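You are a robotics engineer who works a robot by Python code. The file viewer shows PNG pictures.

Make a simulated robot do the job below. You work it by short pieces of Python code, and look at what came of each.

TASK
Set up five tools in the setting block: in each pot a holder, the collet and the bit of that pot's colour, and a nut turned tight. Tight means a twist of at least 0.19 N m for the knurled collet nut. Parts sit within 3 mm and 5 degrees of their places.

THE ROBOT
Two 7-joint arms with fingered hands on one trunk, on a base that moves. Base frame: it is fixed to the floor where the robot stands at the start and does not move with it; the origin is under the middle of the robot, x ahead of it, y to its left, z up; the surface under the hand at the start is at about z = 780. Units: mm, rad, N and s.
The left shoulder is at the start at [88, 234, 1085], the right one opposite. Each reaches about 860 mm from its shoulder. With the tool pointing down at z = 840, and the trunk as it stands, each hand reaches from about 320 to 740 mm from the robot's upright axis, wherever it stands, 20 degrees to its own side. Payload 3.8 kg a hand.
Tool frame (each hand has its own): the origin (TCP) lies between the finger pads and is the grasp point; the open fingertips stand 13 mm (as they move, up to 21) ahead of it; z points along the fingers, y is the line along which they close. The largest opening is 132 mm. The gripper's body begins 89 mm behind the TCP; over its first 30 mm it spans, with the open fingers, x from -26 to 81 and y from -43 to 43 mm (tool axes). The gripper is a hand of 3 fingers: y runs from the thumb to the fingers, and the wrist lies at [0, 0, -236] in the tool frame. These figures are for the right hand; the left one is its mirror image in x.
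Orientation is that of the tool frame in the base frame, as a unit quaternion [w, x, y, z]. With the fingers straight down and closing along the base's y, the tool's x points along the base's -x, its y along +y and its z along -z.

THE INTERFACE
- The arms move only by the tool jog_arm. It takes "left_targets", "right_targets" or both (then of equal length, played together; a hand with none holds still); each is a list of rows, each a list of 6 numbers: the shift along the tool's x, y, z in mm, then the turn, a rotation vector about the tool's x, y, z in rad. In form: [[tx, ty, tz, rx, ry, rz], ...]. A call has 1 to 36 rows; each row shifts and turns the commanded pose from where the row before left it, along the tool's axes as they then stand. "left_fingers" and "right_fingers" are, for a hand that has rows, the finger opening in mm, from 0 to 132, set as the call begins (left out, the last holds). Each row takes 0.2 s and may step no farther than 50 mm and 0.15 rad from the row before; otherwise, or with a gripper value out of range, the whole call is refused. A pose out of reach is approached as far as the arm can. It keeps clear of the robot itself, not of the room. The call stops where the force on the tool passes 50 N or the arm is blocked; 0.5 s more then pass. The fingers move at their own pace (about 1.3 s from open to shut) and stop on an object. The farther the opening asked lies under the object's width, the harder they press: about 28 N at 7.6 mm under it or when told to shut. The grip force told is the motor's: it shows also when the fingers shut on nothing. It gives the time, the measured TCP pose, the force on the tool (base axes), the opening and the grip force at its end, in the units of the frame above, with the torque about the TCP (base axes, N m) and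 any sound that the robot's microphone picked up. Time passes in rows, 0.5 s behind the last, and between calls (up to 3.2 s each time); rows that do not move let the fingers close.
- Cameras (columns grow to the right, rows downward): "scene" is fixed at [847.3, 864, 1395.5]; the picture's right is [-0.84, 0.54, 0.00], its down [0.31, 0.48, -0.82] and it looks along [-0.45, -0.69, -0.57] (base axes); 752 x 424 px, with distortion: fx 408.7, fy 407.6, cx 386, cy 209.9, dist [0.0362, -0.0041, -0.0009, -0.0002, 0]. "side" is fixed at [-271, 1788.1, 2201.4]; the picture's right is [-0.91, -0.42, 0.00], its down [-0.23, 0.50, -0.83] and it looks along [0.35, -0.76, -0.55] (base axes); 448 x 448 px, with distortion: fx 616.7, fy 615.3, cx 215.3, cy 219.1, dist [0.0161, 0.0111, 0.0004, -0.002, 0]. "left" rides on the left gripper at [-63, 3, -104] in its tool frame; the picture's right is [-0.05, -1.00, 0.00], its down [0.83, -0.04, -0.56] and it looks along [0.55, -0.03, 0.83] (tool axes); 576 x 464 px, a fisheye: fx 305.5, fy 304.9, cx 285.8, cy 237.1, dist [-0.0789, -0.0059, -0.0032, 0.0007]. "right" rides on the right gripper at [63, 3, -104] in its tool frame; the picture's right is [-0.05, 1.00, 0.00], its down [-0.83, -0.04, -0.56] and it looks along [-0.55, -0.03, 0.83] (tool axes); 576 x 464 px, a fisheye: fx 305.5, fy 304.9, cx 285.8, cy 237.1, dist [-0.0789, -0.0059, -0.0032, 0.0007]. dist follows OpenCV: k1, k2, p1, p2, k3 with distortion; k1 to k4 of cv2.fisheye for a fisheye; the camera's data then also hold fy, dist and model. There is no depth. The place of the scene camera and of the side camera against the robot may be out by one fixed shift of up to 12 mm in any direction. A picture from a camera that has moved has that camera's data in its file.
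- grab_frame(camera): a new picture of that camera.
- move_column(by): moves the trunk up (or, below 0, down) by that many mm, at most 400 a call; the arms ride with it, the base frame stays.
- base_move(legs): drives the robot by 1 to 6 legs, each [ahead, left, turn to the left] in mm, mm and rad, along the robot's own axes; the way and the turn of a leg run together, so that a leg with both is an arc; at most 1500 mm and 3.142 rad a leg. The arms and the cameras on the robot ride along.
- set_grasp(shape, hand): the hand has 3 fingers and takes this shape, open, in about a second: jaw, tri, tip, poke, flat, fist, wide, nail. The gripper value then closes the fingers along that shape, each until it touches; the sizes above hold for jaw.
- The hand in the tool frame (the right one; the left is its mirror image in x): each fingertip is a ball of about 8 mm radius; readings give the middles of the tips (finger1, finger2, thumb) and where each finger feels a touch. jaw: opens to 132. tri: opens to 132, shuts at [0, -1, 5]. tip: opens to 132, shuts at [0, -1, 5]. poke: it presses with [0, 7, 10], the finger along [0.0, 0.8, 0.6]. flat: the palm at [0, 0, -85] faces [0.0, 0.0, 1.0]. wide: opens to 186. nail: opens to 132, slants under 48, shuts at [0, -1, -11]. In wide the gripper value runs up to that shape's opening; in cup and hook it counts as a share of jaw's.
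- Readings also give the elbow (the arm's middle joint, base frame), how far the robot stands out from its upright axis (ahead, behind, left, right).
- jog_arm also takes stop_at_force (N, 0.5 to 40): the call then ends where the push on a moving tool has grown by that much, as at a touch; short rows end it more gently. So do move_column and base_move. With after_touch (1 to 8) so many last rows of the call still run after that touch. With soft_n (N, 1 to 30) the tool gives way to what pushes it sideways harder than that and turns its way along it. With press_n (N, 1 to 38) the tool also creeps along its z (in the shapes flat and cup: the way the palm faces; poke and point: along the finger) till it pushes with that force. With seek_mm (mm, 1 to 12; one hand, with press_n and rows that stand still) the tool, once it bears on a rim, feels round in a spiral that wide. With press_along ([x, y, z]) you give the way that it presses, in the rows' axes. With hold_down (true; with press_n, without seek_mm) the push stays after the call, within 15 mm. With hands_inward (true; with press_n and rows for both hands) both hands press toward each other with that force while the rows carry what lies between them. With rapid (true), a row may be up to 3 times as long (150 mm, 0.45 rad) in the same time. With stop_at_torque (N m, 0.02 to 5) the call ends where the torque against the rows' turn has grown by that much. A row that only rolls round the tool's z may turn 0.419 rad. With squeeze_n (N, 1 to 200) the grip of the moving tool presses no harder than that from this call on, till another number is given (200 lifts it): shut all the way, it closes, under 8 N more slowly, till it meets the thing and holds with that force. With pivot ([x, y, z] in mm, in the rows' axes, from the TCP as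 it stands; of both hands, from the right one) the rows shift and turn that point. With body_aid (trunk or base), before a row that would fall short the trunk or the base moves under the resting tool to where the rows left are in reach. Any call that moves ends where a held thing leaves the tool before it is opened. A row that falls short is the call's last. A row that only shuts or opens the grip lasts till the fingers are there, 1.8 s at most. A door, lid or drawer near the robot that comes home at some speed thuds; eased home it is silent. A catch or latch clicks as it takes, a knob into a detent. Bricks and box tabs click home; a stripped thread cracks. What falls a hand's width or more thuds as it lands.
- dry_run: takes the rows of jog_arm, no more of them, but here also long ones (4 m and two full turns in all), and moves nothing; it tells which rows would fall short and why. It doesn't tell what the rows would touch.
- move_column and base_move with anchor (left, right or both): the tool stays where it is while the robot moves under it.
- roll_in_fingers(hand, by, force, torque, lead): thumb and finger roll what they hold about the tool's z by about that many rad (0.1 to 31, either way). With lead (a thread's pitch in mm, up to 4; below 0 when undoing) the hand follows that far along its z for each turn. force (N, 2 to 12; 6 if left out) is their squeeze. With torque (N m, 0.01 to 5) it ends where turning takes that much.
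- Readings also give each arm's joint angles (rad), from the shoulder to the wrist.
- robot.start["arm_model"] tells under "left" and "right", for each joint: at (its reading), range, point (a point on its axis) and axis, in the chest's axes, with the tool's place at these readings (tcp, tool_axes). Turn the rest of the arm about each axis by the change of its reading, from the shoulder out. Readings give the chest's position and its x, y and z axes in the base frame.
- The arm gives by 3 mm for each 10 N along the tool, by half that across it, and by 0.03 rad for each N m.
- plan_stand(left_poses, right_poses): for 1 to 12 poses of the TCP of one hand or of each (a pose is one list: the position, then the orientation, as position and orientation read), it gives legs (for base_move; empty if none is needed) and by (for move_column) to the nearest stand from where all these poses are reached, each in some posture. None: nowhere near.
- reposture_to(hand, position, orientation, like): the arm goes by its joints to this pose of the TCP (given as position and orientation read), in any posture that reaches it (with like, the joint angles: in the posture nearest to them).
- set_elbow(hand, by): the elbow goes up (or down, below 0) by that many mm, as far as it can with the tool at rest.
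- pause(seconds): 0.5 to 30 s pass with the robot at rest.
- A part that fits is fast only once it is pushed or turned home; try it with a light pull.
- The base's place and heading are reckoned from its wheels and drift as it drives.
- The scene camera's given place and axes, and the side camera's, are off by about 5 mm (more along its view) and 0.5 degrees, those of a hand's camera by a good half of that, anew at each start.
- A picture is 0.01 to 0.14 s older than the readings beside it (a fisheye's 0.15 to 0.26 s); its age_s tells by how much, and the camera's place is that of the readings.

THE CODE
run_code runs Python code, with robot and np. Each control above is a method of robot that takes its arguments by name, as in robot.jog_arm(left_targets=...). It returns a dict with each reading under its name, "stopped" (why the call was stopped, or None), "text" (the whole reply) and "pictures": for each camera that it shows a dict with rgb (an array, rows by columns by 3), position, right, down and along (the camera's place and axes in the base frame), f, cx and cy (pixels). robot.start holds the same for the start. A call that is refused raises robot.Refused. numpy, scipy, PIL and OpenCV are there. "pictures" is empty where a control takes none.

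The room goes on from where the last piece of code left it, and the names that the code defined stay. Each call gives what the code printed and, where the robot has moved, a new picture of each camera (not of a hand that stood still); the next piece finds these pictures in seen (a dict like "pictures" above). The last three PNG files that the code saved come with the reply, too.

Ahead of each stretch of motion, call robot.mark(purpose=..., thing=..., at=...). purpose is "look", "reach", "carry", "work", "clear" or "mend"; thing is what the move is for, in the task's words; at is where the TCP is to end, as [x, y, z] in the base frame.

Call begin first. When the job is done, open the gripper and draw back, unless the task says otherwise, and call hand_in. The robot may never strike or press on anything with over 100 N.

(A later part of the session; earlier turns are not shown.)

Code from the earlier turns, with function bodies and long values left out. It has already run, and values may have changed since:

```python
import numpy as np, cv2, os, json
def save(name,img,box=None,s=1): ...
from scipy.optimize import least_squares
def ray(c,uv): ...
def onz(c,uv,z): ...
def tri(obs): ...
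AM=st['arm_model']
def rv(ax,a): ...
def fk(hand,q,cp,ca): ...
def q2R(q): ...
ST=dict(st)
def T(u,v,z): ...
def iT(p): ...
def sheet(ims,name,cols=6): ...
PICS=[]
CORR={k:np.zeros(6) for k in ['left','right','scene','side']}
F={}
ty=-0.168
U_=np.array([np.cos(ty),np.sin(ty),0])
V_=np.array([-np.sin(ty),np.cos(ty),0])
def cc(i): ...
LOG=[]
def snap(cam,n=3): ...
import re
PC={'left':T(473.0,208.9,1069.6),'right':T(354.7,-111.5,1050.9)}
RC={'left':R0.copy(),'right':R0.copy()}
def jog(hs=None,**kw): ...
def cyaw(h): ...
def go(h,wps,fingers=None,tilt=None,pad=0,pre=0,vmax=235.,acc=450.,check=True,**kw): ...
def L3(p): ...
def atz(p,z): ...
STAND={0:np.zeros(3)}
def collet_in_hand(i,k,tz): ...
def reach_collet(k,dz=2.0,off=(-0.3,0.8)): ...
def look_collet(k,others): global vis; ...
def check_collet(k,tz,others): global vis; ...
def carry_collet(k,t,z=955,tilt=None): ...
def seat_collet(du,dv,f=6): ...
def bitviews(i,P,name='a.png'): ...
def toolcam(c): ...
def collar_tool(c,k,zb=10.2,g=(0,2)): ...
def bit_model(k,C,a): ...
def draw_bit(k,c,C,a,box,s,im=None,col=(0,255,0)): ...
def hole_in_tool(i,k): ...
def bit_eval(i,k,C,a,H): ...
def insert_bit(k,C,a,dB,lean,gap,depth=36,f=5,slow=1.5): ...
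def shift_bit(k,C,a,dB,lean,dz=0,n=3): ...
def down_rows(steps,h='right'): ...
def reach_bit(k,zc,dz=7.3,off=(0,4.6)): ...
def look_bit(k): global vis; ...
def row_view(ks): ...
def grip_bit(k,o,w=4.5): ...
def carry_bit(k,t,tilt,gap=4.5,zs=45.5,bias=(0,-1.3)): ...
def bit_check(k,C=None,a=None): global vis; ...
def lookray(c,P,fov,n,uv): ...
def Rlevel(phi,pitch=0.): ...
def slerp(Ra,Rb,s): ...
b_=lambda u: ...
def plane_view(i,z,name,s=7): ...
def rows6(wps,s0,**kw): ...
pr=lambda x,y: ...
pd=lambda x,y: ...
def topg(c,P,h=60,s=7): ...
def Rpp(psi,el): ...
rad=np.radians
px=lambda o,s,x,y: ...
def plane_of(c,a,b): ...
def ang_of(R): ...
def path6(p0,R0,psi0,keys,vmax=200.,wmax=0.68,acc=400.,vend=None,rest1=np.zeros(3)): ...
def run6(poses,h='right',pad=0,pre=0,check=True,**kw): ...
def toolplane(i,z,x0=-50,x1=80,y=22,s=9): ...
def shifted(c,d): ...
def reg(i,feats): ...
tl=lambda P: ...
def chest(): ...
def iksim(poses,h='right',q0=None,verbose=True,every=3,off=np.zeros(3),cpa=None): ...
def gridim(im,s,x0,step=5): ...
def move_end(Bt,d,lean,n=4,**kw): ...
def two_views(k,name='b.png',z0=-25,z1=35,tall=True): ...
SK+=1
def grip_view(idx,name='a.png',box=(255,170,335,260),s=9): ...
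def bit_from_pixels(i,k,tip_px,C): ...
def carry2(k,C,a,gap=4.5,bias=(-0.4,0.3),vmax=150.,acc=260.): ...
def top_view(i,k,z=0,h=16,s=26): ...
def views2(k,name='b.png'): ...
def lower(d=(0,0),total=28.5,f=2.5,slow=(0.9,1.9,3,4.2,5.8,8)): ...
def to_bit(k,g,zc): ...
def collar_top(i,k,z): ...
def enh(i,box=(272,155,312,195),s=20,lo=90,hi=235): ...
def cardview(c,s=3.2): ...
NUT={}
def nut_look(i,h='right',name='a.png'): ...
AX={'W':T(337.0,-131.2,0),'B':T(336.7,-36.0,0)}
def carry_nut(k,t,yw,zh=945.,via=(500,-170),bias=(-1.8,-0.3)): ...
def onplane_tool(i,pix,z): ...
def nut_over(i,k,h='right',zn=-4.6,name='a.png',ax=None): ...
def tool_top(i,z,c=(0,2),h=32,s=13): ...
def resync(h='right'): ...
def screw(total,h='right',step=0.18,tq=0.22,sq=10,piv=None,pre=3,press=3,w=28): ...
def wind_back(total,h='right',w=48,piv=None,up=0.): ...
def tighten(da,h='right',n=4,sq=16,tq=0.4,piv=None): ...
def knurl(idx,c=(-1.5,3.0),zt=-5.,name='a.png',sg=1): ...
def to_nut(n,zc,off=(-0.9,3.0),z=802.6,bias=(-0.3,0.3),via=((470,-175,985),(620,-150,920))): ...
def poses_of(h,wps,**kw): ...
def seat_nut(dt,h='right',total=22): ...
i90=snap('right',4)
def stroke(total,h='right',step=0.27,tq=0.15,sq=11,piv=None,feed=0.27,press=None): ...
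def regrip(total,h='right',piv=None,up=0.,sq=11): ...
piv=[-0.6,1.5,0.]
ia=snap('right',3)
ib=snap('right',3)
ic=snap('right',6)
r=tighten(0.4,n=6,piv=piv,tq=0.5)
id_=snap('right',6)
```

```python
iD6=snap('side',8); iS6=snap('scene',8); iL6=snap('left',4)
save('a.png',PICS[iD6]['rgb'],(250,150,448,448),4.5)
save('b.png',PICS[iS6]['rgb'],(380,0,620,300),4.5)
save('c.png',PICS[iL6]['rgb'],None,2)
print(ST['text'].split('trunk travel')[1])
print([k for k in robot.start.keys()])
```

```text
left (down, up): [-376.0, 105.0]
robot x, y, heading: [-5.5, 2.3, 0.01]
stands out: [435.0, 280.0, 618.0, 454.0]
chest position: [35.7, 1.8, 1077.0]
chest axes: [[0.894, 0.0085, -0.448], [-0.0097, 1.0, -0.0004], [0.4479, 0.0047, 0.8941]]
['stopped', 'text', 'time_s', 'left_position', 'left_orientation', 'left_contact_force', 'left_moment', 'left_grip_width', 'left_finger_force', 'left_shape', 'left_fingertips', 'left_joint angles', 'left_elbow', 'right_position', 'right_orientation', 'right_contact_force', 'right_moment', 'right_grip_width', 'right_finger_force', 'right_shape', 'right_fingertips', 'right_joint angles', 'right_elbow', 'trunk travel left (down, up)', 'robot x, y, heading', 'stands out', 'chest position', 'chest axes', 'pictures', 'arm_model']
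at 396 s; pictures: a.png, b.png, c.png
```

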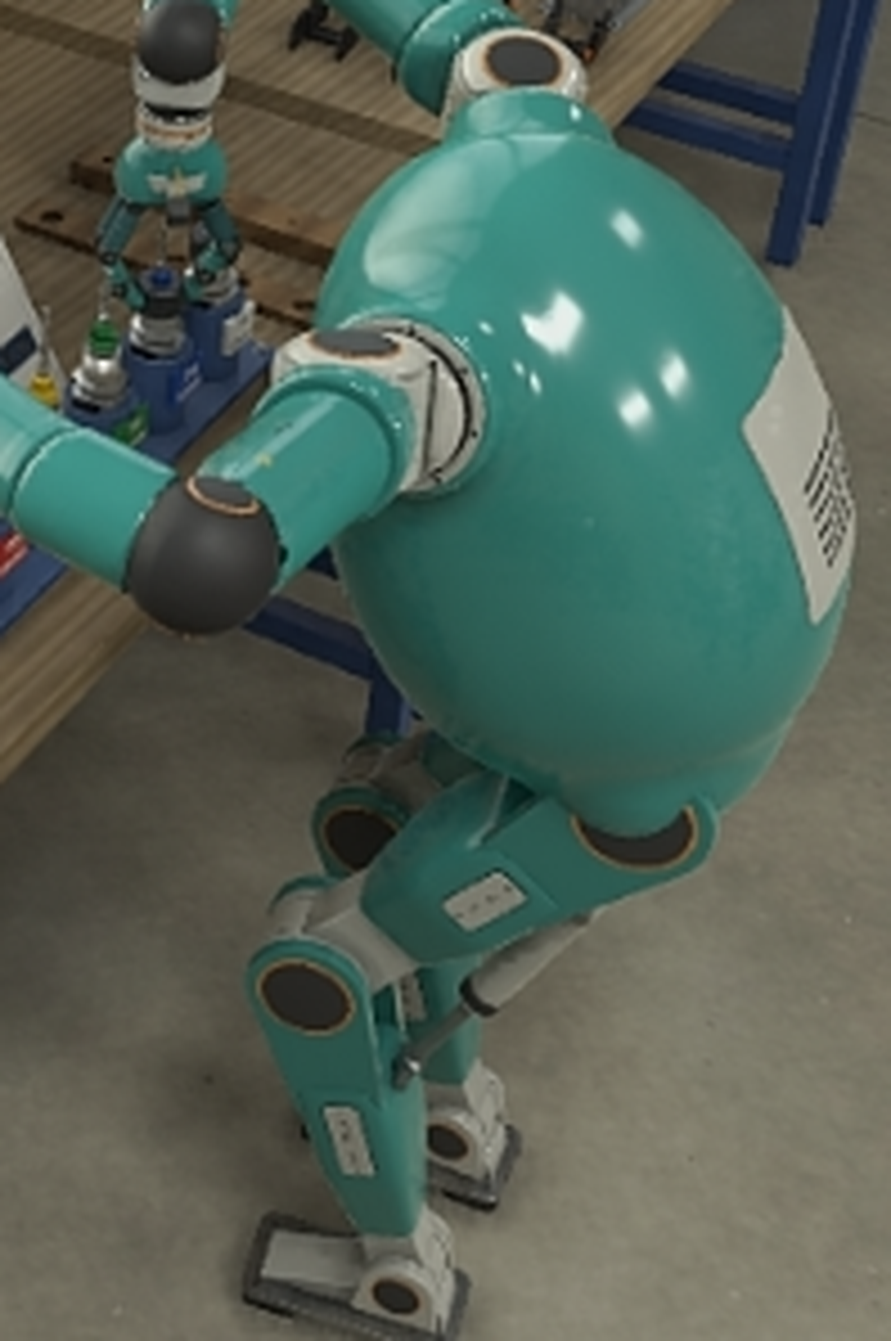

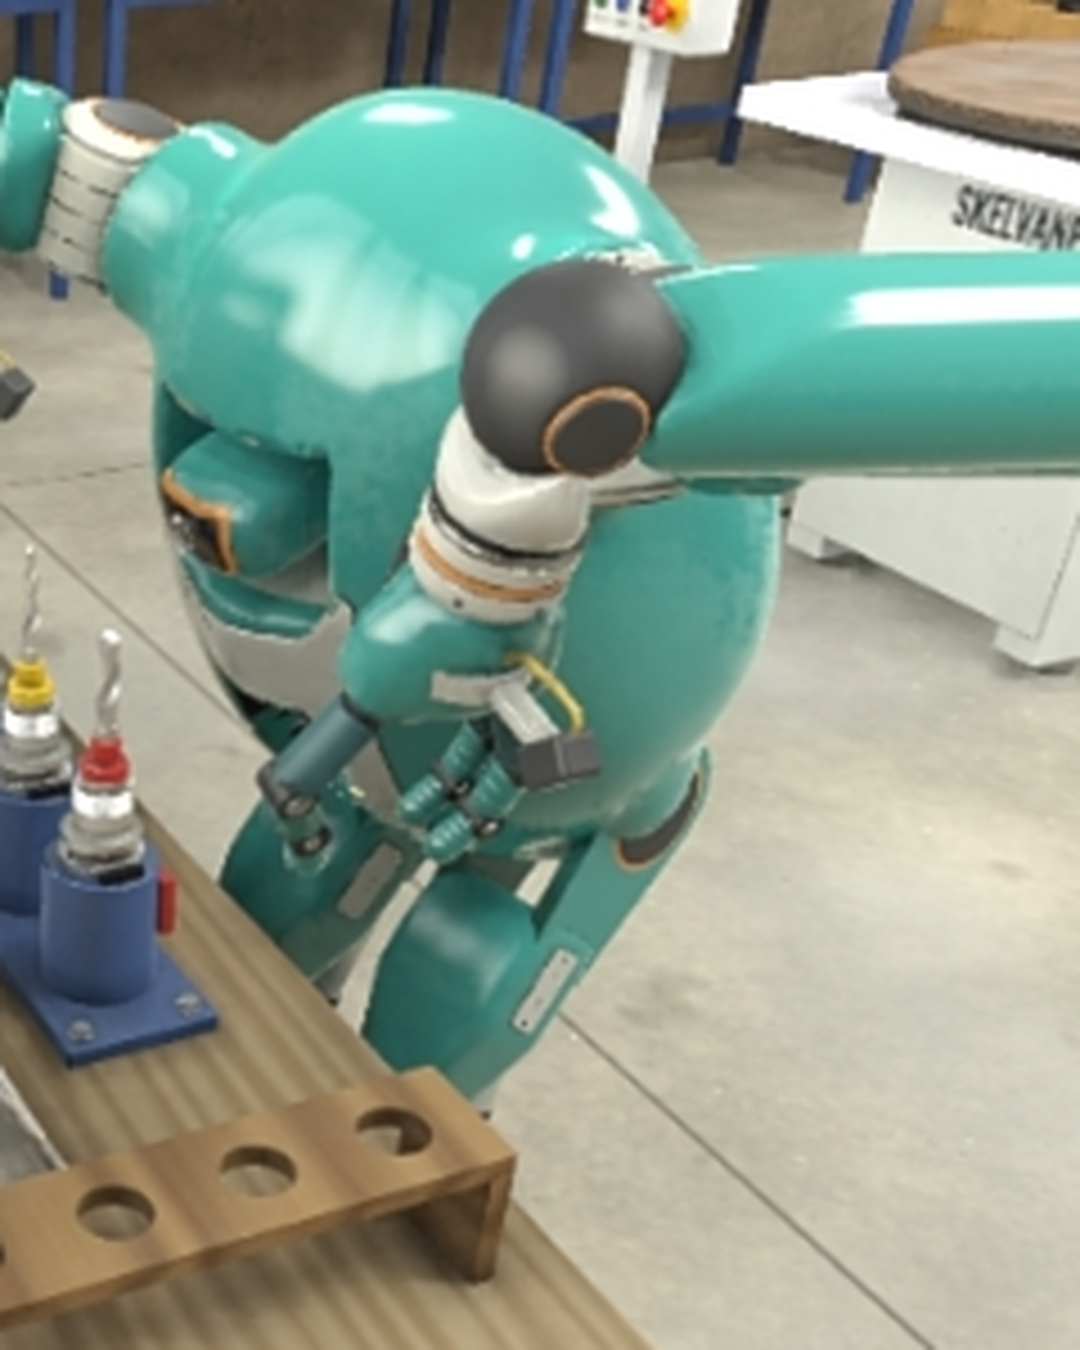

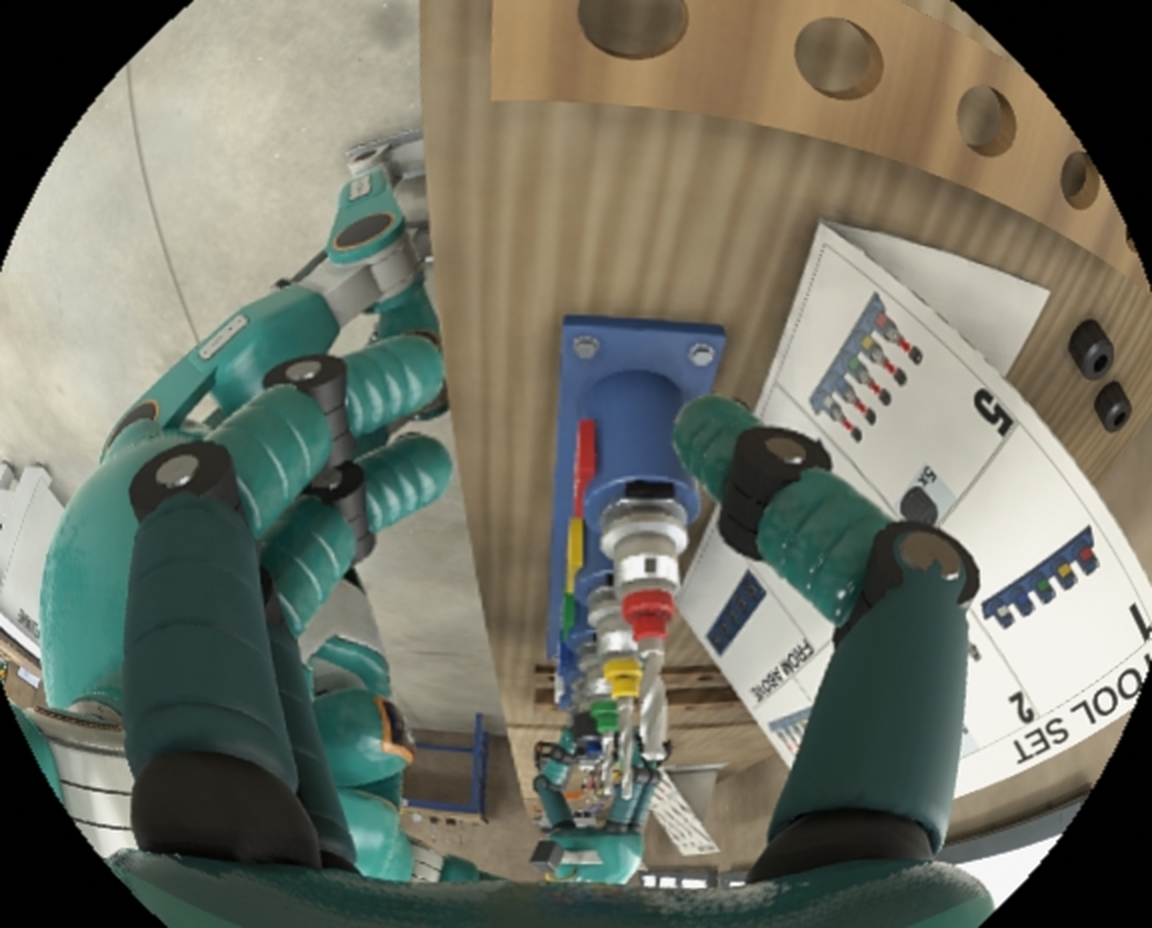

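```python
sil=[(cc(iD6),[px((250,150),4.5,*q) for q in [(320,300),(345,230),(400,170),(640,150),(700,195),(760,265),(785,305),(830,400),(857,500),(850,590),(825,670),(790,735),(470,750),(420,715),(375,650),(345,580),(335,540)]]),
     (cc(iS6),[px((380,0),4.5,*q) for q in [(280,145),(340,100),(420,87),(520,105),(620,165),(690,245),(778,520),(765,630),(715,735),(157,370),(153,450),(180,590),(220,680),(270,745)]]),
     (cc(iL6),[px((0,0),2,*q) for q in [(352,570),(375,630),(388,670),(408,810),(413,850),(45,560),(42,640),(70,500)]])]
rays=[(np.array(c['position']),ray(c,u)) for c,us in sil for u in us]
B0=np.array([-5.5,2.3,0])
def ell(x): return B0+np.array([x[0],0,x[1]]),rv([0,1,0],x[5]),np.array(x[2:5])
def res(x):
    C,R,s=ell(x); out=[]
    for o,d in rays:
        o_=(R.T@(o-C))/s; d_=(R.T@d)/s; d_/=np.linalg.norm(d_); out.append((np.linalg.norm(o_-d_*(o_@d_))-1)*200)
    return np.array(out)
s=least_squares(res,[-50,950,200,200,300,0.45],loss='soft_l1',f_scale=5); print(s.x,np.round(res(s.x)))
EL=s.x; C,R,sa=ell(EL); dirs=np.random.default_rng(0).normal(size=(60000,3)); dirs/=np.linalg.norm(dirs,axis=1)[:,None]; SURF=(C-B0)+(dirs*sa)@R.T
for z0,z1 in ((700,785),(785,860),(860,930),(930,1010),(1010,1200)):
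    Q=SURF[(SURF[:,2]>z0)&(SURF[:,2]<z1)]; print(z0,z1,[ (a,int((Q[:,0]*np.cos(rad(a))+Q[:,1]*np.sin(rad(a))).max())) for a in (0,20,35,50,65,90)])
print('left knee',tri([(cc(iD6),px((250,150),4.5,305,995)),(cc(iL6),px((0,0),2,363,233))]))
print('left hip',tri([(cc(iD6),px((250,150),4.5,635,825)),(cc(iL6),px((0,0),2,128,428)),(cc(iS6),px((380,0),4.5,665,820))]))
print('head',tri([(cc(iS6),px((380,0),4.5,195,525)),(cc(iL6),px((0,0),2,395,730))]))
print('toe',onz(cc(iD6),px((250,150),4.5,245,1295),10),onz(cc(iD6),px((250,150),4.5,270,1215),10))
cD=cc(iD6)
for n,q,z in [('bench corner front-left',(388,757),781),('bench corner back-left',(80,590),781),('front leg foot?',(385,895),0)]:
    print(n,iT(onz(cD,px((0,0),2,*q),z)))
save('a.png',PICS[iD6]['rgb'],(30,200,260,448),4.5)
```

```text
[-43.68 909.33 191.09 210.64 287.4    0.46] [-2.  0. -2.  3.  2. -0. -1.  1.  5.  1. -2. -1.  0.  7.  4. -1. -5. -3.  1. -0. -1. -1. -2.  0.  1. -1. -1. -0.  0.  2.  1. -3. -4. -3.  7. 16.  1. -4. -1.]
700 785 [(0, 105), (20, 110), (35, 121), (50, 135), (65, 154), (90, 186)]
785 860 [(0, 143), (20, 147), (35, 155), (50, 167), (65, 181), (90, 206)]
860 930 [(0, 163), (20, 166), (35, 173), (50, 182), (65, 192), (90, 210)]
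930 1010 [(0, 170), (20, 172), (35, 176), (50, 183), (65, 192), (90, 209)]
1010 1200 [(0, 169), (20, 171), (35, 175), (50, 180), (65, 186), (90, 195)]
left knee (array([ 74.51, 152.3 , 421.46]), [array([ 0.4, -0.4]), array([ 0.3, -0.8])])
left hip (array([-155.77,  146.5 ,  704.35]), [array([-0.2,  0.5]), array([ 0.3, -0. ]), array([ 0.1, -0.6])])
head (array([163.39, -15.54, 939.7 ]), [array([ 0.2, -0.2]), array([ 0.3, -0.3])])
toe [ 95.46 153.08  10.  ] [102.41  57.19  10.  ]
bench corner front-left [214.13 716.78 781.  ]
bench corner back-left [884.92 717.77 781.  ]
front leg foot? [428.26 465.75   0.  ]
at 396 s; pictures: a.png
```

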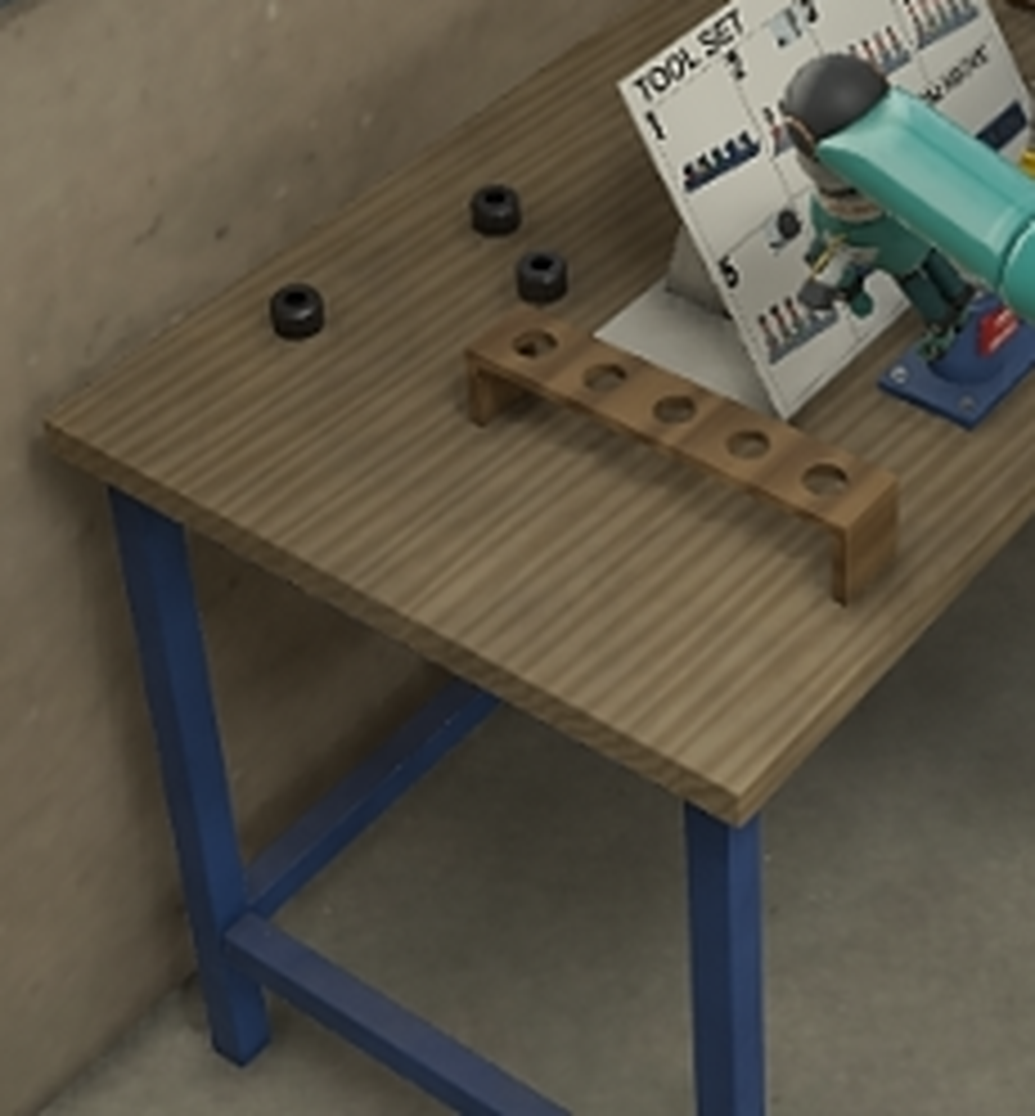

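```python
print('CORR',CORR); print('STAND',STAND,SK); print('NUT',NUT); print('AX',AX); print({k:iT(np.array(v)).round(1) if len(v)==3 else v for k,v in F.items()})
print(ty,U_,V_)
print(ST['text'])
```

```text
CORR {'left': array([ 2.82, -0.4 ,  2.39, -0.  , -0.  ,  0.01]), 'right': array([ 0.48,  2.72, -2.39, -0.  ,  0.  , -0.01]), 'scene': array([-8.07, 12.03, -1.61, -0.  ,  0.  , -0.01]), 'side': array([-4.26, -0.73, -4.11, -0.  , -0.  ,  0.  ])}
STAND {0: array([-1.58,  0.55,  0.  ]), 1: array([0., 0., 0.]), 2: array([0., 0., 0.])} 3
NUT {'n2': array([ 644.1 , -272.02,  806.9 ]), 'n1': array([ 685.13, -181.78,  806.9 ])}
AX {'W': array([ 310.32, -185.7 ,    0.  ]), 'B': array([327.88, -90.5 ,   0.  ])}
{'cB': array([ 306.2, -265.5,  816.4]), 'cG': array([ 442. , -265.4,  816.5]), 'cR': array([ 374. , -265.4,  816.4]), 'cW': array([ 510. , -265.4,  816.4]), 'cY': array([ 578. , -265.5,  816.4]), 'h1': array([304.2, 489.1, 901.2]), 'h2': array([372.3, 489.4, 901.2]), 'h3': array([440.5, 489.7, 901.2]), 'h4': array([508.5, 490. , 901.3]), 'h5': array([576.6, 490.3, 901.2]), 'n1': array([705.9, -68.2, 806.2]), 'n2': array([ 680.5, -163.6,  806.2]), 'n3': array([682.2, 361. , 806.2]), 'n4': array([774.4, 312. , 806.2]), 'n5': array([815.4, 511.9, 806.2]), 'pB': array([336.9, -35.7, 867.6]), 'pG': array([336.6,  59.2, 867.6]), 'pR': array([336.2, 249.1, 867.6]), 'pW': array([ 337.1, -130.6,  867.6]), 'pY': array([336.4, 154.2, 867.6]), 'bY': array([ 306.7, -372.1,  823. ]), 'bB': array([ 374.7, -372.1,  823. ]), 'bW': array([ 442.7, -372.1,  823. ]), 'bR': array([ 510.7, -372.1,  823. ]), 'bG': array([ 578.7, -372.1,  823. ]), 'tW': array([ 337. , -130.6,  913.5]), 'tB': array([336.9, -35.8, 913.5]), 'tG': array([336.6,  59.3, 913.4]), 'tY': array([336.5, 154.2, 913.5]),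 'tR': array([336.2, 249.1, 913.5]), 'kW': array([ 336.3, -130.9,  928.1]), 'kB': array([336.2, -36. , 928.2]), 'kG': array([336. ,  59.2, 928.1]), 'kY': array([335.9, 154.1, 928.2]), 'kR': array([335.6, 249.2, 928.1]), 'r0': array([ 306.3, -265.8,  790.6]), 'r1': array([ 374.4, -265.6,  790.6]), 'r2': array([ 442.4, -265.5,  790.6]), 'r3': array([ 510.4, -265.4,  790.6]), 'r4': array([ 578.4, -265.3,  790.6]), 'o1': array([ 305.7, -178.2,  797. ]), 'yE': array([ 306.9, -303. ,  800.5]), 'yT': array([ 294.9, -192.9,  797.7]), 'yC': array([ 302.5, -262.3,  800.4])}
-0.168 [ 0.99 -0.17  0.  ] [0.17 0.99 0.  ]
time_s: 396.2
left_position: [354.2, 367.1, 967.8]
left_orientation: [-0.123, -0.641, 0.75, -0.106]
left_contact_force: [-1.3, -0.5, -1.5]
left_moment: [0.02, -0.02, 0.01]
left_grip_width: 46.2
left_finger_force: 0.0
left_shape: jaw
left_fingertips: [[-11.6, 30.6, 4.5], [11.8, 30.9, 4.9], [0.1, -31.6, 3.7]]
left_joint angles: [1.937, 2.07, -1.332, 2.072, -0.923, 1.489, 0.286]
left_elbow: [85.4, 547.2, 1180.3]
right_position: [323.7, -92.0, 923.7]
right_orientation: [-0.003, 0.521, 0.853, -0.002]
right_contact_force: [-2.0, 2.3, 0.2]
right_moment: [0.02, -0.01, 0.42]
right_grip_width: 33.7
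right_finger_force: 16.1
right_shape: tip
right_fingertips: [[12.0, 24.7, 4.7], [-11.8, 26.9, 6.0], [0.3, -24.2, 4.1]]
right_touch: [[7.6, 20.6, 5.4], [-8.9, 22.2, 6.2], [0.5, -18.5, 4.3]]
right_joint angles: [2.128, 1.096, -1.257, 2.37, 1.871, -1.517, 1.288]
right_elbow: [354.6, -391.5, 1171.3]
right joints allow a turn about the tool's z of: [1.745, -4.363]
trunk travel left (down, up): [-376.0, 105.0]
robot x, y, heading: [-5.5, 2.3, 0.01]
stands out: [435.0, 280.0, 618.0, 454.0]
chest position: [35.7, 1.8, 1077.0]
chest axes: [[0.894, 0.0085, -0.448], [-0.0097, 1.0, -0.0004], [0.4479, 0.0047, 0.8941]]
at 396 s; pictures: none, as the robot has not moved
```

```python
resync('right'); resync('left')
print(np.array(AM['left']['range']).T, AM['left']['axis'][6], AM['right']['axis'][6])
cp,ca=chest(); p_,R_,pts=fk('left',ST['left_joint angles'],cp,ca); print(p_,ST['left_position']); print(pts.round())
print('q7 axis vs tool z', np.array(AM['left']['axis'][6])@np.array(AM['left']['tool_axes'][2]), np.array(AM['right']['axis'][6])@np.array(AM['right']['tool_axes'][2]))
def cur_stand():
    x,y,h=eval(re.search(r'robot x, y, heading: (.*)',ST['text']).group(1)); return np.array([x,y,0.]),h
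def mk_tf(u0,v0,psi):
    s=T(u0,v0,0); th=ty+rad(psi); c,h=cur_stand(); Q=rv([0,0,1],h-th)
    return (lambda p,R:(Q@(p-s)+c,Q@R)),(lambda p,R:(Q.T@(p-c)+s,Q.T@R))
def cpa_at(u0,v0,psi):
    f,g=mk_tf(u0,v0,psi); cp,ca=chest(); p,R=g(np.array(cp),np.array(ca).T); return p,R.T
for S in [(30,400,-40),(30,430,-40),(20,420,-45),(40,400,-35)]:
    f,g=mk_tf(*S); p,R=g(PC['left'],RC['left']); cpa=cpa_at(*S)
    sh=fk('left',ST['left_joint angles'],*cpa)[2][1]
    print(S,'left TCP',iT(p).round(),'shoulder',iT(sh).round(),'ang',np.degrees(ang_of(R)[0]).round(),np.degrees(ang_of(R)[1]).round(),ang_of(R)[2])
    print('   d:',{k:round(float(np.linalg.norm(atz(F[k],z+236)-sh))) for k,z in [('n3',802),('n4',802),('n5',802),('kG',924),('kY',924),('kR',924)]},{k:round(float(np.linalg.norm(atz(F[k],z+236)-sh))) for k,z in [('kG',1040),('kY',1050),('kR',1045)]})
```

```text
[[-1.15 -0.4  -2.57  0.03 -2.86 -2.01 -3.  ]
 [ 2.97  2.57  2.57  2.51  2.86  2.01  3.  ]] [-0.4503, -0.0004, 0.8929] [0.4521, -0.0004, -0.892]
[353.61 366.59 968.81] [354.2, 367.1, 967.8]
[[  52.  176. 1068.]
 [  80.  237. 1083.]
 [  73.  329. 1110.]
 [  85.  546. 1179.]
 [ 183.  530. 1190.]
 [ 365.  442. 1193.]
 [ 362.  424. 1141.]]
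q7 axis vs tool z -1.00004066 1.00005857
(30, 400, -40) left TCP [540. 443. 968.] shoulder [ 248.  523. 1083.] ang 220.0 19.0 [0. 0. 0.]
   d: {'n3': 466, 'n4': 569, 'n5': 570, 'kG': 478, 'kY': 387, 'kR': 297} {'kG': 510, 'kY': 430, 'kR': 349}
(30, 430, -40) left TCP [540. 473. 968.] shoulder [ 248.  553. 1083.] ang 220.0 19.0 [0. 0. 0.]
   d: {'n3': 477, 'n4': 581, 'n5': 571, 'kG': 507, 'kY': 415, 'kR': 325} {'kG': 537, 'kY': 456, 'kR': 373}
(20, 420, -45) left TCP [532. 418. 968.] shoulder [ 248.  523. 1083.] ang 215.0 19.0 [0. 0. 0.]
   d: {'n3': 466, 'n4': 569, 'n5': 570, 'kG': 478, 'kY': 387, 'kR': 298} {'kG': 510, 'kY': 430, 'kR': 349}
(40, 400, -35) left TCP [545. 487. 968.] shoulder [ 246.  541. 1083.] ang 225.0 19.0 [0. 0. 0.]
   d: {'n3': 474, 'n4': 577, 'n5': 572, 'kG': 496, 'kY': 405, 'kR': 315} {'kG': 527, 'kY': 446, 'kR': 364}
at 396 s; pictures: none, as the robot has not moved
```

```python
def card_d(P):
    P=np.atleast_2d(P); a=np.array([420,0,790.]); b=np.array([555,0,1055.]); d=b-a
    t=np.clip(((P-a)*d).sum(1)/(d@d),0,1); Q=a+t[:,None]*d; Q[:,1]=np.clip(P[:,1],-33,390); return np.linalg.norm(P-Q,axis=1)
def elbow_at(S,W,sw,L1=324,L2=299):
    d=W-S; D=np.linalg.norm(d); d=d/D
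    if D>L1+L2: return None
    a=(L1*L1-L2*L2+D*D)/(2*D); r=np.sqrt(L1*L1-a*a); l=np.cross([0,0,1],d); l/=np.linalg.norm(l); up=np.cross(d,l)
    return S+a*d+r*(np.cos(sw)*l+np.sin(sw)*up)
def armclr(S,W,sw):
    E=elbow_at(S,W,rad(sw))
    if E is None: return -1
    t=np.linspace(0,1,30)[:,None]; return min(card_d(S+t*(E-S)).min(),card_d(E+t*(W-E)).min())
tg={'G':(337,60,1160),'Y':(337,155,1160),'R':(337,250,1160),'n3':(682,363,1038),'n4':(775,314,1038),'n5':(816,514,1038)}
for su,sv in [(250,540),(250,500),(230,480),(210,480),(210,520),(220,560),(220,600),(250,600),(210,440)]:
    S=np.array([su,sv,1083.]); print((su,sv),' '.join('%s d%d:%s'%(k,np.linalg.norm(np.array(w)-S),[int(armclr(S,np.array(w,float),s)) for s in (-15,0,15,30)]) for k,w in tg.items()))
# swivel seen so far
def swiv(r,h):
    cp,ca=[eval(re.search(k+r': (.*)',r['text']).group(1)) for k in('chest position','chest axes')]
    pts=fk(h,r[h+'_joint angles'],cp,ca)[2]; S,E,W=pts[1],pts[3],pts[5]; d=(W-S); D=np.linalg.norm(d); d/=D
    l=np.cross([0,0,1],d); l/=np.linalg.norm(l); up=np.cross(d,l); l*=1 if h=='left' else -1
    return np.degrees(np.arctan2((E-S)@up,(E-S)@l)),D,cp[2]
for kw,r in LOG[-75:]:
    print('%.0f'%r['time_s'],iT(np.array(r['right_position'])).round(),np.round(swiv(r,'right')),np.round(r['right_joint angles'],2))
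print(robot.dry_run(left_targets=[[0,0,-30,0,0,0]]))
```

```text
5:[39, 94, 154, 206] n3 d469:[94, 93, 92, 91] n4 d571:[88, 88, 89, 90] n5 d588:[191, 193, 192, 188]
(210, 480) G d445:[71, 97, 147, 203] Y d357:[38, 80, 144, 206] R d273:[62, 108, 164, 213] n3 d488:[88, 88, 87, 85] n4 d590:[67, 67, 67, 69] n5 d608:[164, 166, 165, 161]
(210, 520) G d483:[90, 111, 153, 203] Y d394:[50, 85, 145, 205] R d308:[67, 109, 162, 210] n3 d499:[92, 92, 91, 89] n4 d603:[64, 64, 64, 64] n5 d607:[181, 182, 181, 178]
(220, 560) G d519:[109, 126, 159, 202] Y d428:[58, 89, 144, 201] R d340:[68, 107, 158, 205] n3 d504:[98, 98, 97, 95] n4 d608:[70, 70, 70, 68] n5 d599:[207, 209, 207, 203]
(220, 600) G d557:[141, 154, 177, 209] Y d466:[77, 103, 150, 200] R d376:[82, 114, 160, 205] n3 d521:[100, 100, 98, 96] n4 d625:[-1, -1, -1, -1] n5 d603:[215, 216, 215, 211]
(250, 600) G d552:[122, 135, 161, 196] Y d459:[58, 87, 138, 191] R d368:[58, 97, 149, 196] n3 d494:[108, 108, 107, 104] n4 d599:[101, 102, 101, 99] n5 d574:[243, 244, 243, 239]
(210, 440) G d407:[55, 87, 144, 204] Y d321:[29, 77, 145, 208] R d241:[61, 112, 169, 218] n3 d480:[83, 82, 81, 80] n4 d580:[63, 63, 64, 68] n5 d612:[141, 142, 142, 139]
156 [336. 244. 940.] [   3.  539. 1074.] [ 2.25  0.23 -1.23  1.24  1.68 -1.62  0.11]
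163 [ 307. -376.  829.] [  29.  291. 1075.] [ 1.46  2.2  -1.35  2.36  1.71 -1.08 -0.86]
163 [ 305. -375.  829.] [  29.  290. 1075.] [ 1.46  2.2  -1.35  2.37  1.71 -1.08 -0.87]
165 [ 305. -375.  828.] [  29.  290. 1075.] [ 1.46  2.2  -1.35  2.37  1.71 -1.07 -0.87]
168 [ 317. -297.  957.] [  11.  297. 1075.] [ 1.63  2.06 -0.91  2.34  2.03 -1.52 -0.64]
171 [ 296. -223.  820.] [  -6.  250. 1074.] [ 0.89  1.47 -0.37  2.51  1.52 -1.67  1.28]
173 [ 298. -223.  801.] [  -6.  253. 1074.] [ 0.85  1.45 -0.4   2.5   1.46 -1.65  1.26]
175 [ 298. -223.  801.] [  -6.  253. 1074.] [ 0.85  1.45 -0.4   2.5   1.46 -1.65  1.26]
176 [ 300. -223.  817.] [  -6.  252. 1074.] [ 0.88  1.47 -0.37  2.5   1.52 -1.66  1.27]
178 [ 323. -220.  926.] [  -8.  288. 1074.] [ 0.99  1.61 -0.12  2.37  1.89 -1.68  1.18]
186 [ 296. -323.  828.] [   4.  378. 1074.] [ 1.44  1.49 -0.98  2.03  1.49 -1.78 -1.83]
188 [ 290. -329.  805.] [   6.  376. 1074.] [ 1.4   1.48 -1.01  2.04  1.43 -1.76 -1.79]
189 [ 291. -329.  803.] [   5.  377. 1074.] [ 1.4   1.47 -1.01  2.03  1.43 -1.76 -1.78]
190 [ 291. -329.  803.] [   5.  377. 1074.] [ 1.4   1.47 -1.01  2.03  1.43 -1.76 -1.78]
192 [ 291. -329.  823.] [   5.  373. 1074.] [ 1.42  1.5  -0.99  2.05  1.47 -1.8  -1.79]
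201 [ 421. -175.  956.] [  -0.  431. 1071.] [ 1.45  1.58 -0.8   1.81  1.97 -0.98  1.14]
208 [335. 155. 974.] [ -41.  351. 1073.] [ 1.2   0.46 -0.87  2.14 -0.34 -1.11  2.58]
209 [334. 152. 974.] [ -40.  345. 1072.] [ 1.25  0.47 -0.86  2.16 -0.23 -1.19  2.55]
211 [334. 150. 969.] [ -40.  346. 1072.] [ 1.23  0.47 -0.87  2.16 -0.24 -1.18  2.55]
212 [335. 152. 969.] [ -40.  347. 1072.] [ 1.24  0.47 -0.86  2.15 -0.24 -1.17  2.55]
212 [334. 153. 969.] [ -40.  348. 1072.] [ 1.24  0.47 -0.86  2.15 -0.23 -1.17  2.55]
215 [335. 152. 954.] [ -41.  351. 1072.] [ 1.2   0.47 -0.87  2.14 -0.27 -1.14  2.56]
215 [334. 151. 952.] [ -41.  352. 1072.] [ 1.2   0.46 -0.88  2.13 -0.28 -1.13  2.56]
217 [334. 151. 952.] [ -41.  352. 1072.] [ 1.2   0.46 -0.88  2.13 -0.28 -1.13  2.56]
223 [ 387. -409.  936.] [  -1.  490. 1072.] [ 1.49  1.64 -0.8   1.52  1.7  -1.74 -1.09]
229 [ 581. -372.  828.] [   6.  486. 1072.] [ 1.29  1.59 -0.85  1.54  1.64 -1.5  -1.09]
231 [ 582. -372.  826.] [   6.  487. 1072.] [ 1.29  1.58 -0.85  1.54  1.64 -1.49 -1.09]
237 [337.  53. 975.] [  -0.  360. 1072.] [ 2.15  0.78 -1.06  2.1   1.88 -1.72  0.45]
238 [335.  55. 969.] [   0.  361. 1072.] [ 2.15  0.77 -1.07  2.1   1.87 -1.72  0.46]
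240 [337.  55. 942.] [   1.  353. 1071.] [ 2.11  0.77 -1.12  2.13  1.82 -1.67  0.46]
246 [ 378. -372.  826.] [  29.  300. 1072.] [ 1.49  2.21 -1.38  2.33  1.73 -1.09 -0.9 ]
248 [ 376. -374.  829.] [  29.  299. 1072.] [ 1.49  2.22 -1.38  2.33  1.73 -1.08 -0.92]
253 [338. -39. 976.] [  -0.  308. 1075.] [ 2.07  1.06 -1.    2.3   1.98 -1.73  0.38]
254 [337. -37. 971.] [  -0.  306. 1075.] [ 2.06  1.05 -1.    2.31  1.97 -1.72  0.38]
256 [337. -38. 941.] [  -0.  295. 1075.] [ 2.    1.05 -1.04  2.35  1.89 -1.69  0.39]
262 [ 444. -373.  829.] [  25.  359. 1072.] [ 1.39  2.03 -1.2   2.11  1.77 -1.18 -0.94]
265 [ 444. -373.  829.] [  25.  359. 1072.] [ 1.39  2.03 -1.2   2.11  1.77 -1.18 -0.94]
270 [ 337. -136.  977.] [  -2.  265. 1073.] [ 1.92  1.42 -0.83  2.46  2.08 -1.74  0.17]
271 [ 336. -134.  973.] [  -2.  263. 1073.] [ 1.91  1.42 -0.83  2.46  2.07 -1.74  0.17]
271 [ 338. -134.  974.] [  -2.  265. 1073.] [ 1.91  1.42 -0.83  2.46  2.07 -1.74  0.17]
272 [ 339. -132.  974.] [  -2.  266. 1073.] [ 1.91  1.42 -0.84  2.45  2.06 -1.74  0.17]
275 [ 337. -134.  942.] [  -1.  252. 1073.] [ 1.84  1.42 -0.87  2.5   1.97 -1.69  0.18]
281 [ 680. -164.  802.] [  -6.  561. 1073.] [ 1.69  0.97 -1.08  1.09  1.45 -1.57 -0.92]
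282 [ 680. -164.  802.] [  -6.  561. 1073.] [ 1.69  0.97 -1.08  1.09  1.45 -1.57 -0.92]
290 [ 337. -131.  945.] [  -6.  252. 1074.] [ 1.73  1.36 -0.73  2.5   1.97 -1.76 -2.84]
292 [ 342. -130.  930.] [  -6.  252. 1074.] [ 1.7   1.35 -0.75  2.5   1.92 -1.75 -2.84]
300 [ 339. -129.  930.] [   5.  247. 1074.] [ 1.98  1.45 -1.09  2.52  1.93 -1.57  2.7 ]
304 [ 340. -129.  929.] [ -12.  252. 1075.] [ 1.58  1.27 -0.62  2.5   1.89 -1.84 -2.81]
305 [ 340. -129.  928.] [ -12.  252. 1075.] [ 1.58  1.27 -0.62  2.5   1.89 -1.84 -2.81]
313 [ 339. -127.  926.] [   3.  247. 1075.] [ 1.9   1.43 -1.02  2.52  1.91 -1.6   2.72]
317 [ 341. -128.  926.] [ -10.  251. 1075.] [ 1.6   1.29 -0.65  2.5   1.88 -1.82 -2.82]
319 [ 341. -128.  926.] [ -10.  251. 1075.] [ 1.6   1.29 -0.65  2.5   1.88 -1.82 -2.81]
326 [ 338. -127.  923.] [   2.  246. 1075.] [ 1.88  1.42 -1.01  2.52  1.9  -1.6   2.38]
328 [ 341. -127.  922.] [  -9.  250. 1075.] [ 1.62  1.3  -0.7   2.51  1.87 -1.79  2.88]
333 [ 341. -127.  925.] [ -10.  251. 1077.] [ 1.58  1.28 -0.65  2.5   1.87 -1.81 -2.82]
334 [ 341. -127.  925.] [ -10.  251. 1077.] [ 1.58  1.28 -0.66  2.5   1.87 -1.82 -2.82]
338 [ 339. -132.  922.] [  -5.  247. 1077.] [ 1.68  1.36 -0.78  2.52  1.88 -1.72 -1.01]
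338 [ 339. -132.  924.] [ -16.  250. 1075.] [ 1.49  1.22 -0.52  2.51  1.87 -1.91 -0.82]
339 [ 339. -132.  923.] [ -19.  249. 1076.] [ 1.46  1.18 -0.48  2.51  1.86 -1.96 -0.73]
341 [ 338. -133.  923.] [ -20.  249. 1079.] [ 1.44  1.17 -0.47  2.51  1.85 -1.97 -0.54]
347 [705. -71. 801.] [ -11.  605. 1080.] [ 1.8   0.63 -1.08  0.67  1.37 -1.56 -0.97]
348 [706. -67. 802.] [ -11.  605. 1080.] [ 1.8   0.63 -1.08  0.67  1.36 -1.56 -0.97]
356 [341. -32. 945.] [  -4.  301. 1077.] [ 1.94  1.   -0.97  2.33  1.86 -1.74 -2.84]
358 [337. -34. 930.] [  -4.  293. 1076.] [ 1.9   1.   -0.98  2.35  1.82 -1.73 -2.84]
364 [337. -35. 928.] [  12.  292. 1076.] [ 2.2   1.11 -1.34  2.36  1.89 -1.46  2.78]
369 [339. -34. 930.] [  -8.  295. 1078.] [ 1.84  0.97 -0.92  2.35  1.81 -1.79 -2.83]
370 [339. -34. 930.] [  -8.  295. 1078.] [ 1.84  0.97 -0.92  2.35  1.81 -1.79 -2.83]
375 [339. -34. 926.] [  15.  290. 1080.] [ 2.26  1.12 -1.41  2.37  1.89 -1.41  2.77]
380 [341. -35. 927.] [  -8.  295. 1080.] [ 1.83  0.97 -0.92  2.35  1.79 -1.78 -2.84]
381 [340. -35. 926.] [  -8.  295. 1080.] [ 1.83  0.97 -0.92  2.35  1.79 -1.78 -2.83]
386 [339. -34. 925.] [  14.  291. 1077.] [ 2.26  1.12 -1.41  2.36  1.89 -1.41  2.77]
390 [341. -38. 925.] [   1.  292. 1077.] [ 1.97  1.06 -1.09  2.36  1.83 -1.64 -0.78]
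391 [340. -38. 925.] [   1.  292. 1077.] [ 1.97  1.06 -1.09  2.36  1.83 -1.64 -0.78]
394 [337. -37. 924.] [   7.  289. 1077.] [ 2.1   1.1  -1.23  2.37  1.87 -1.53  0.9 ]
396 [335. -37. 924.] [   8.  289. 1077.] [ 2.13  1.1  -1.26  2.37  1.87 -1.52  1.29]
{'stopped': None, 'text': 'every row is in reach\nleft fingertips at the last pose, as now bent (base frame): [[326.0, 391.0, 987.0], [322.0, 368.0, 995.0], [387.0, 370.0, 992.0]]', 'every row is in reach': '', 'left fingertips at the last pose, as now bent (base frame)': [[326.0, 391.0, 987.0], [322.0, 368.0, 995.0], [387.0, 370.0, 992.0]], 'pictures': {}}
at 396 s; pictures: scene, side
```

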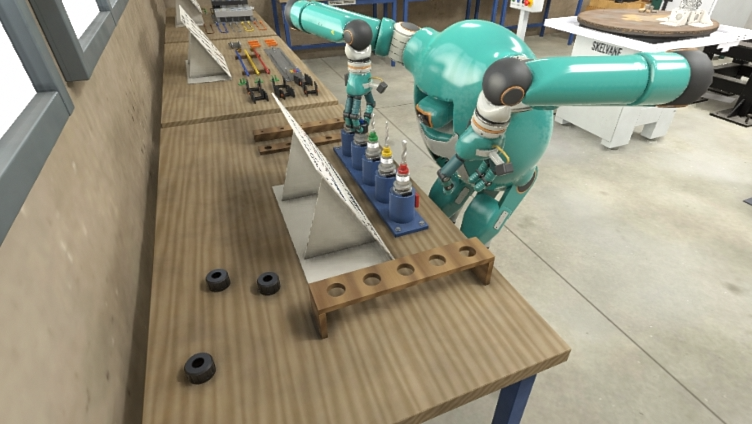

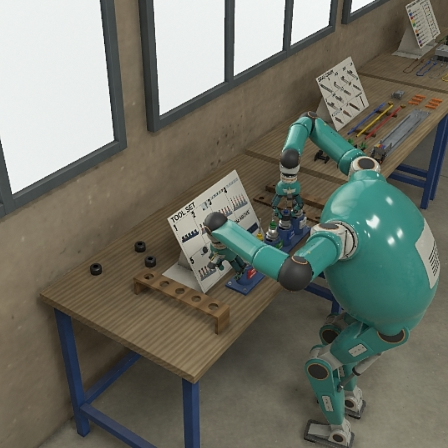

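```python
resync('right'); p=PC['right'].copy(); y=cyaw('right')
park=T(335,-255,1022)
robot.mark(purpose='clear',thing='nut on the blue holder',at=[float(a) for a in park])
wps=[(atz(p,945),y,90,5),(atz(p,1022),y,200,18),(park,y,235,0)]
r=go('right',wps,fingers=56,pre=2)
```

```text
t=400.1 stop=None
 right p=[ 286.2 -309.5 1020.8] uv=[ 333.92 -257.29] yaw-ty=-53.8 tilt=[-3.    6.55] F=[-0.3, 0.0, -0.4] M=[0.03, 0.0, 0.03] w=55.9 gf=0.0
   tips=[[11.8, 35.3, 4.5], [-11.9, 36.4, 5.0], [-0.2, -37.6, 3.7]] q=[2.096, 2.016, -1.023, 2.417, 2.224, -1.752, 0.529]
  | right joints allow a turn about the tool's z of: [2.443, -3.491]
  right cmd [ 335. -255. 1022.] meas-cmd [-1.08 -2.29 -1.2 ] rot [-3.03  6.54 10.61] cmd tilt [-0.  0.]
at 400 s; pictures: scene, right, side
```

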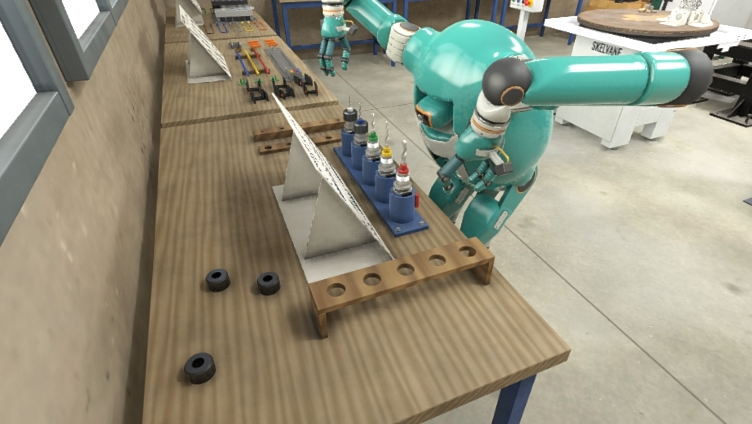

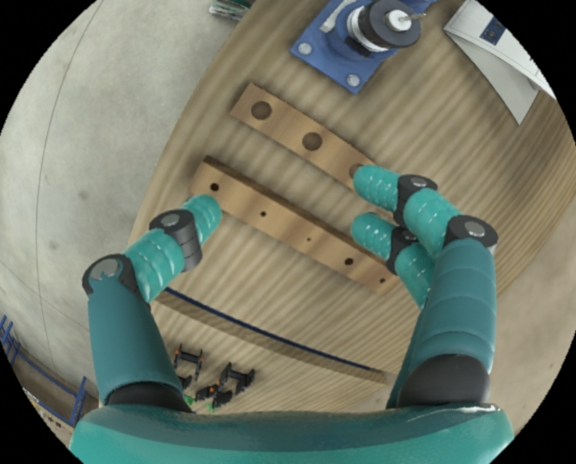

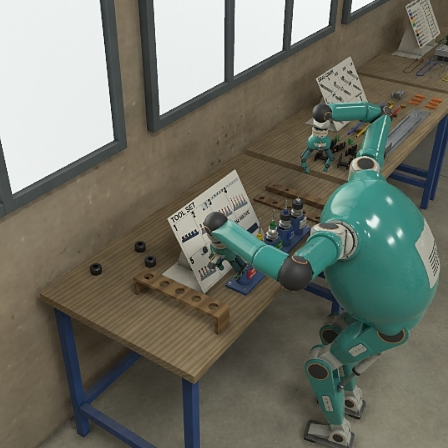

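```python
cp,ca=chest(); c0,h0=cur_stand(); sh=fk('left',ST['left_joint angles'],cp,ca)[2][1]; shl=rv([0,0,1],-h0)@(sh-c0); print('shoulder local',shl)
for su in (230,240,250,260,270):
  for sv in (570,590,610,630):
    S=np.array([su,sv,1080.]); d4=np.linalg.norm(np.array(tg['n4'])-S)
    if d4>606: continue
    print((su,sv),'n4 %d'%d4,'n5 %d'%np.linalg.norm(np.array(tg['n5'])-S),'Ghigh %d'%np.linalg.norm(np.array([337,60,1276])-S),{k:[int(armclr(S,np.array(tg[k],float),s)) for s in (-15,-8,0)] for k in 'YR'})
i=snap('scene',4); j=snap('side',4); print(i,j)
save('a.png',PICS[i]['rgb'],(240,0,752,330),2.5)
```

```text
shoulder local [  88.21  233.43 1083.28]
(230, 570) n4 603 n5 590 Ghigh 556 {'Y': [55, 65, 86], 'R': [62, 77, 102]}
(240, 570) n4 594 n5 580 Ghigh 554 {'Y': [49, 59, 82], 'R': [53, 69, 96]}
(240, 590) n4 603 n5 582 Ghigh 573 {'Y': [59, 67, 87], 'R': [61, 75, 100]}
(250, 570) n4 585 n5 570 Ghigh 553 {'Y': [43, 54, 78], 'R': [44, 62, 90]}
(250, 590) n4 594 n5 572 Ghigh 571 {'Y': [53, 62, 83], 'R': [53, 68, 94]}
(250, 610) n4 604 n5 575 Ghigh 590 {'Y': [63, 71, 90], 'R': [62, 75, 99]}
(260, 570) n4 576 n5 560 Ghigh 551 {'Y': [38, 49, 75], 'R': [36, 56, 85]}
(260, 590) n4 585 n5 562 Ghigh 570 {'Y': [47, 57, 79], 'R': [44, 62, 89]}
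(260, 610) n4 595 n5 565 Ghigh 588 {'Y': [57, 66, 85], 'R': [54, 68, 94]}
(260, 630) n4 605 n5 569 Ghigh 607 {'Y': [69, 77, 94], 'R': [63, 76, 99]}
(270, 570) n4 567 n5 550 Ghigh 550 {'Y': [32, 46, 73], 'R': [27, 50, 81]}
(270, 590) n4 577 n5 552 Ghigh 569 {'Y': [42, 52, 76], 'R': [36, 56, 85]}
(270, 610) n4 586 n5 555 Ghigh 587 {'Y': [52, 61, 81], 'R': [46, 62, 89]}
(270, 630) n4 597 n5 559 Ghigh 606 {'Y': [63, 71, 89], 'R': [56, 70, 94]}
147 148
at 400 s; pictures: a.png
```

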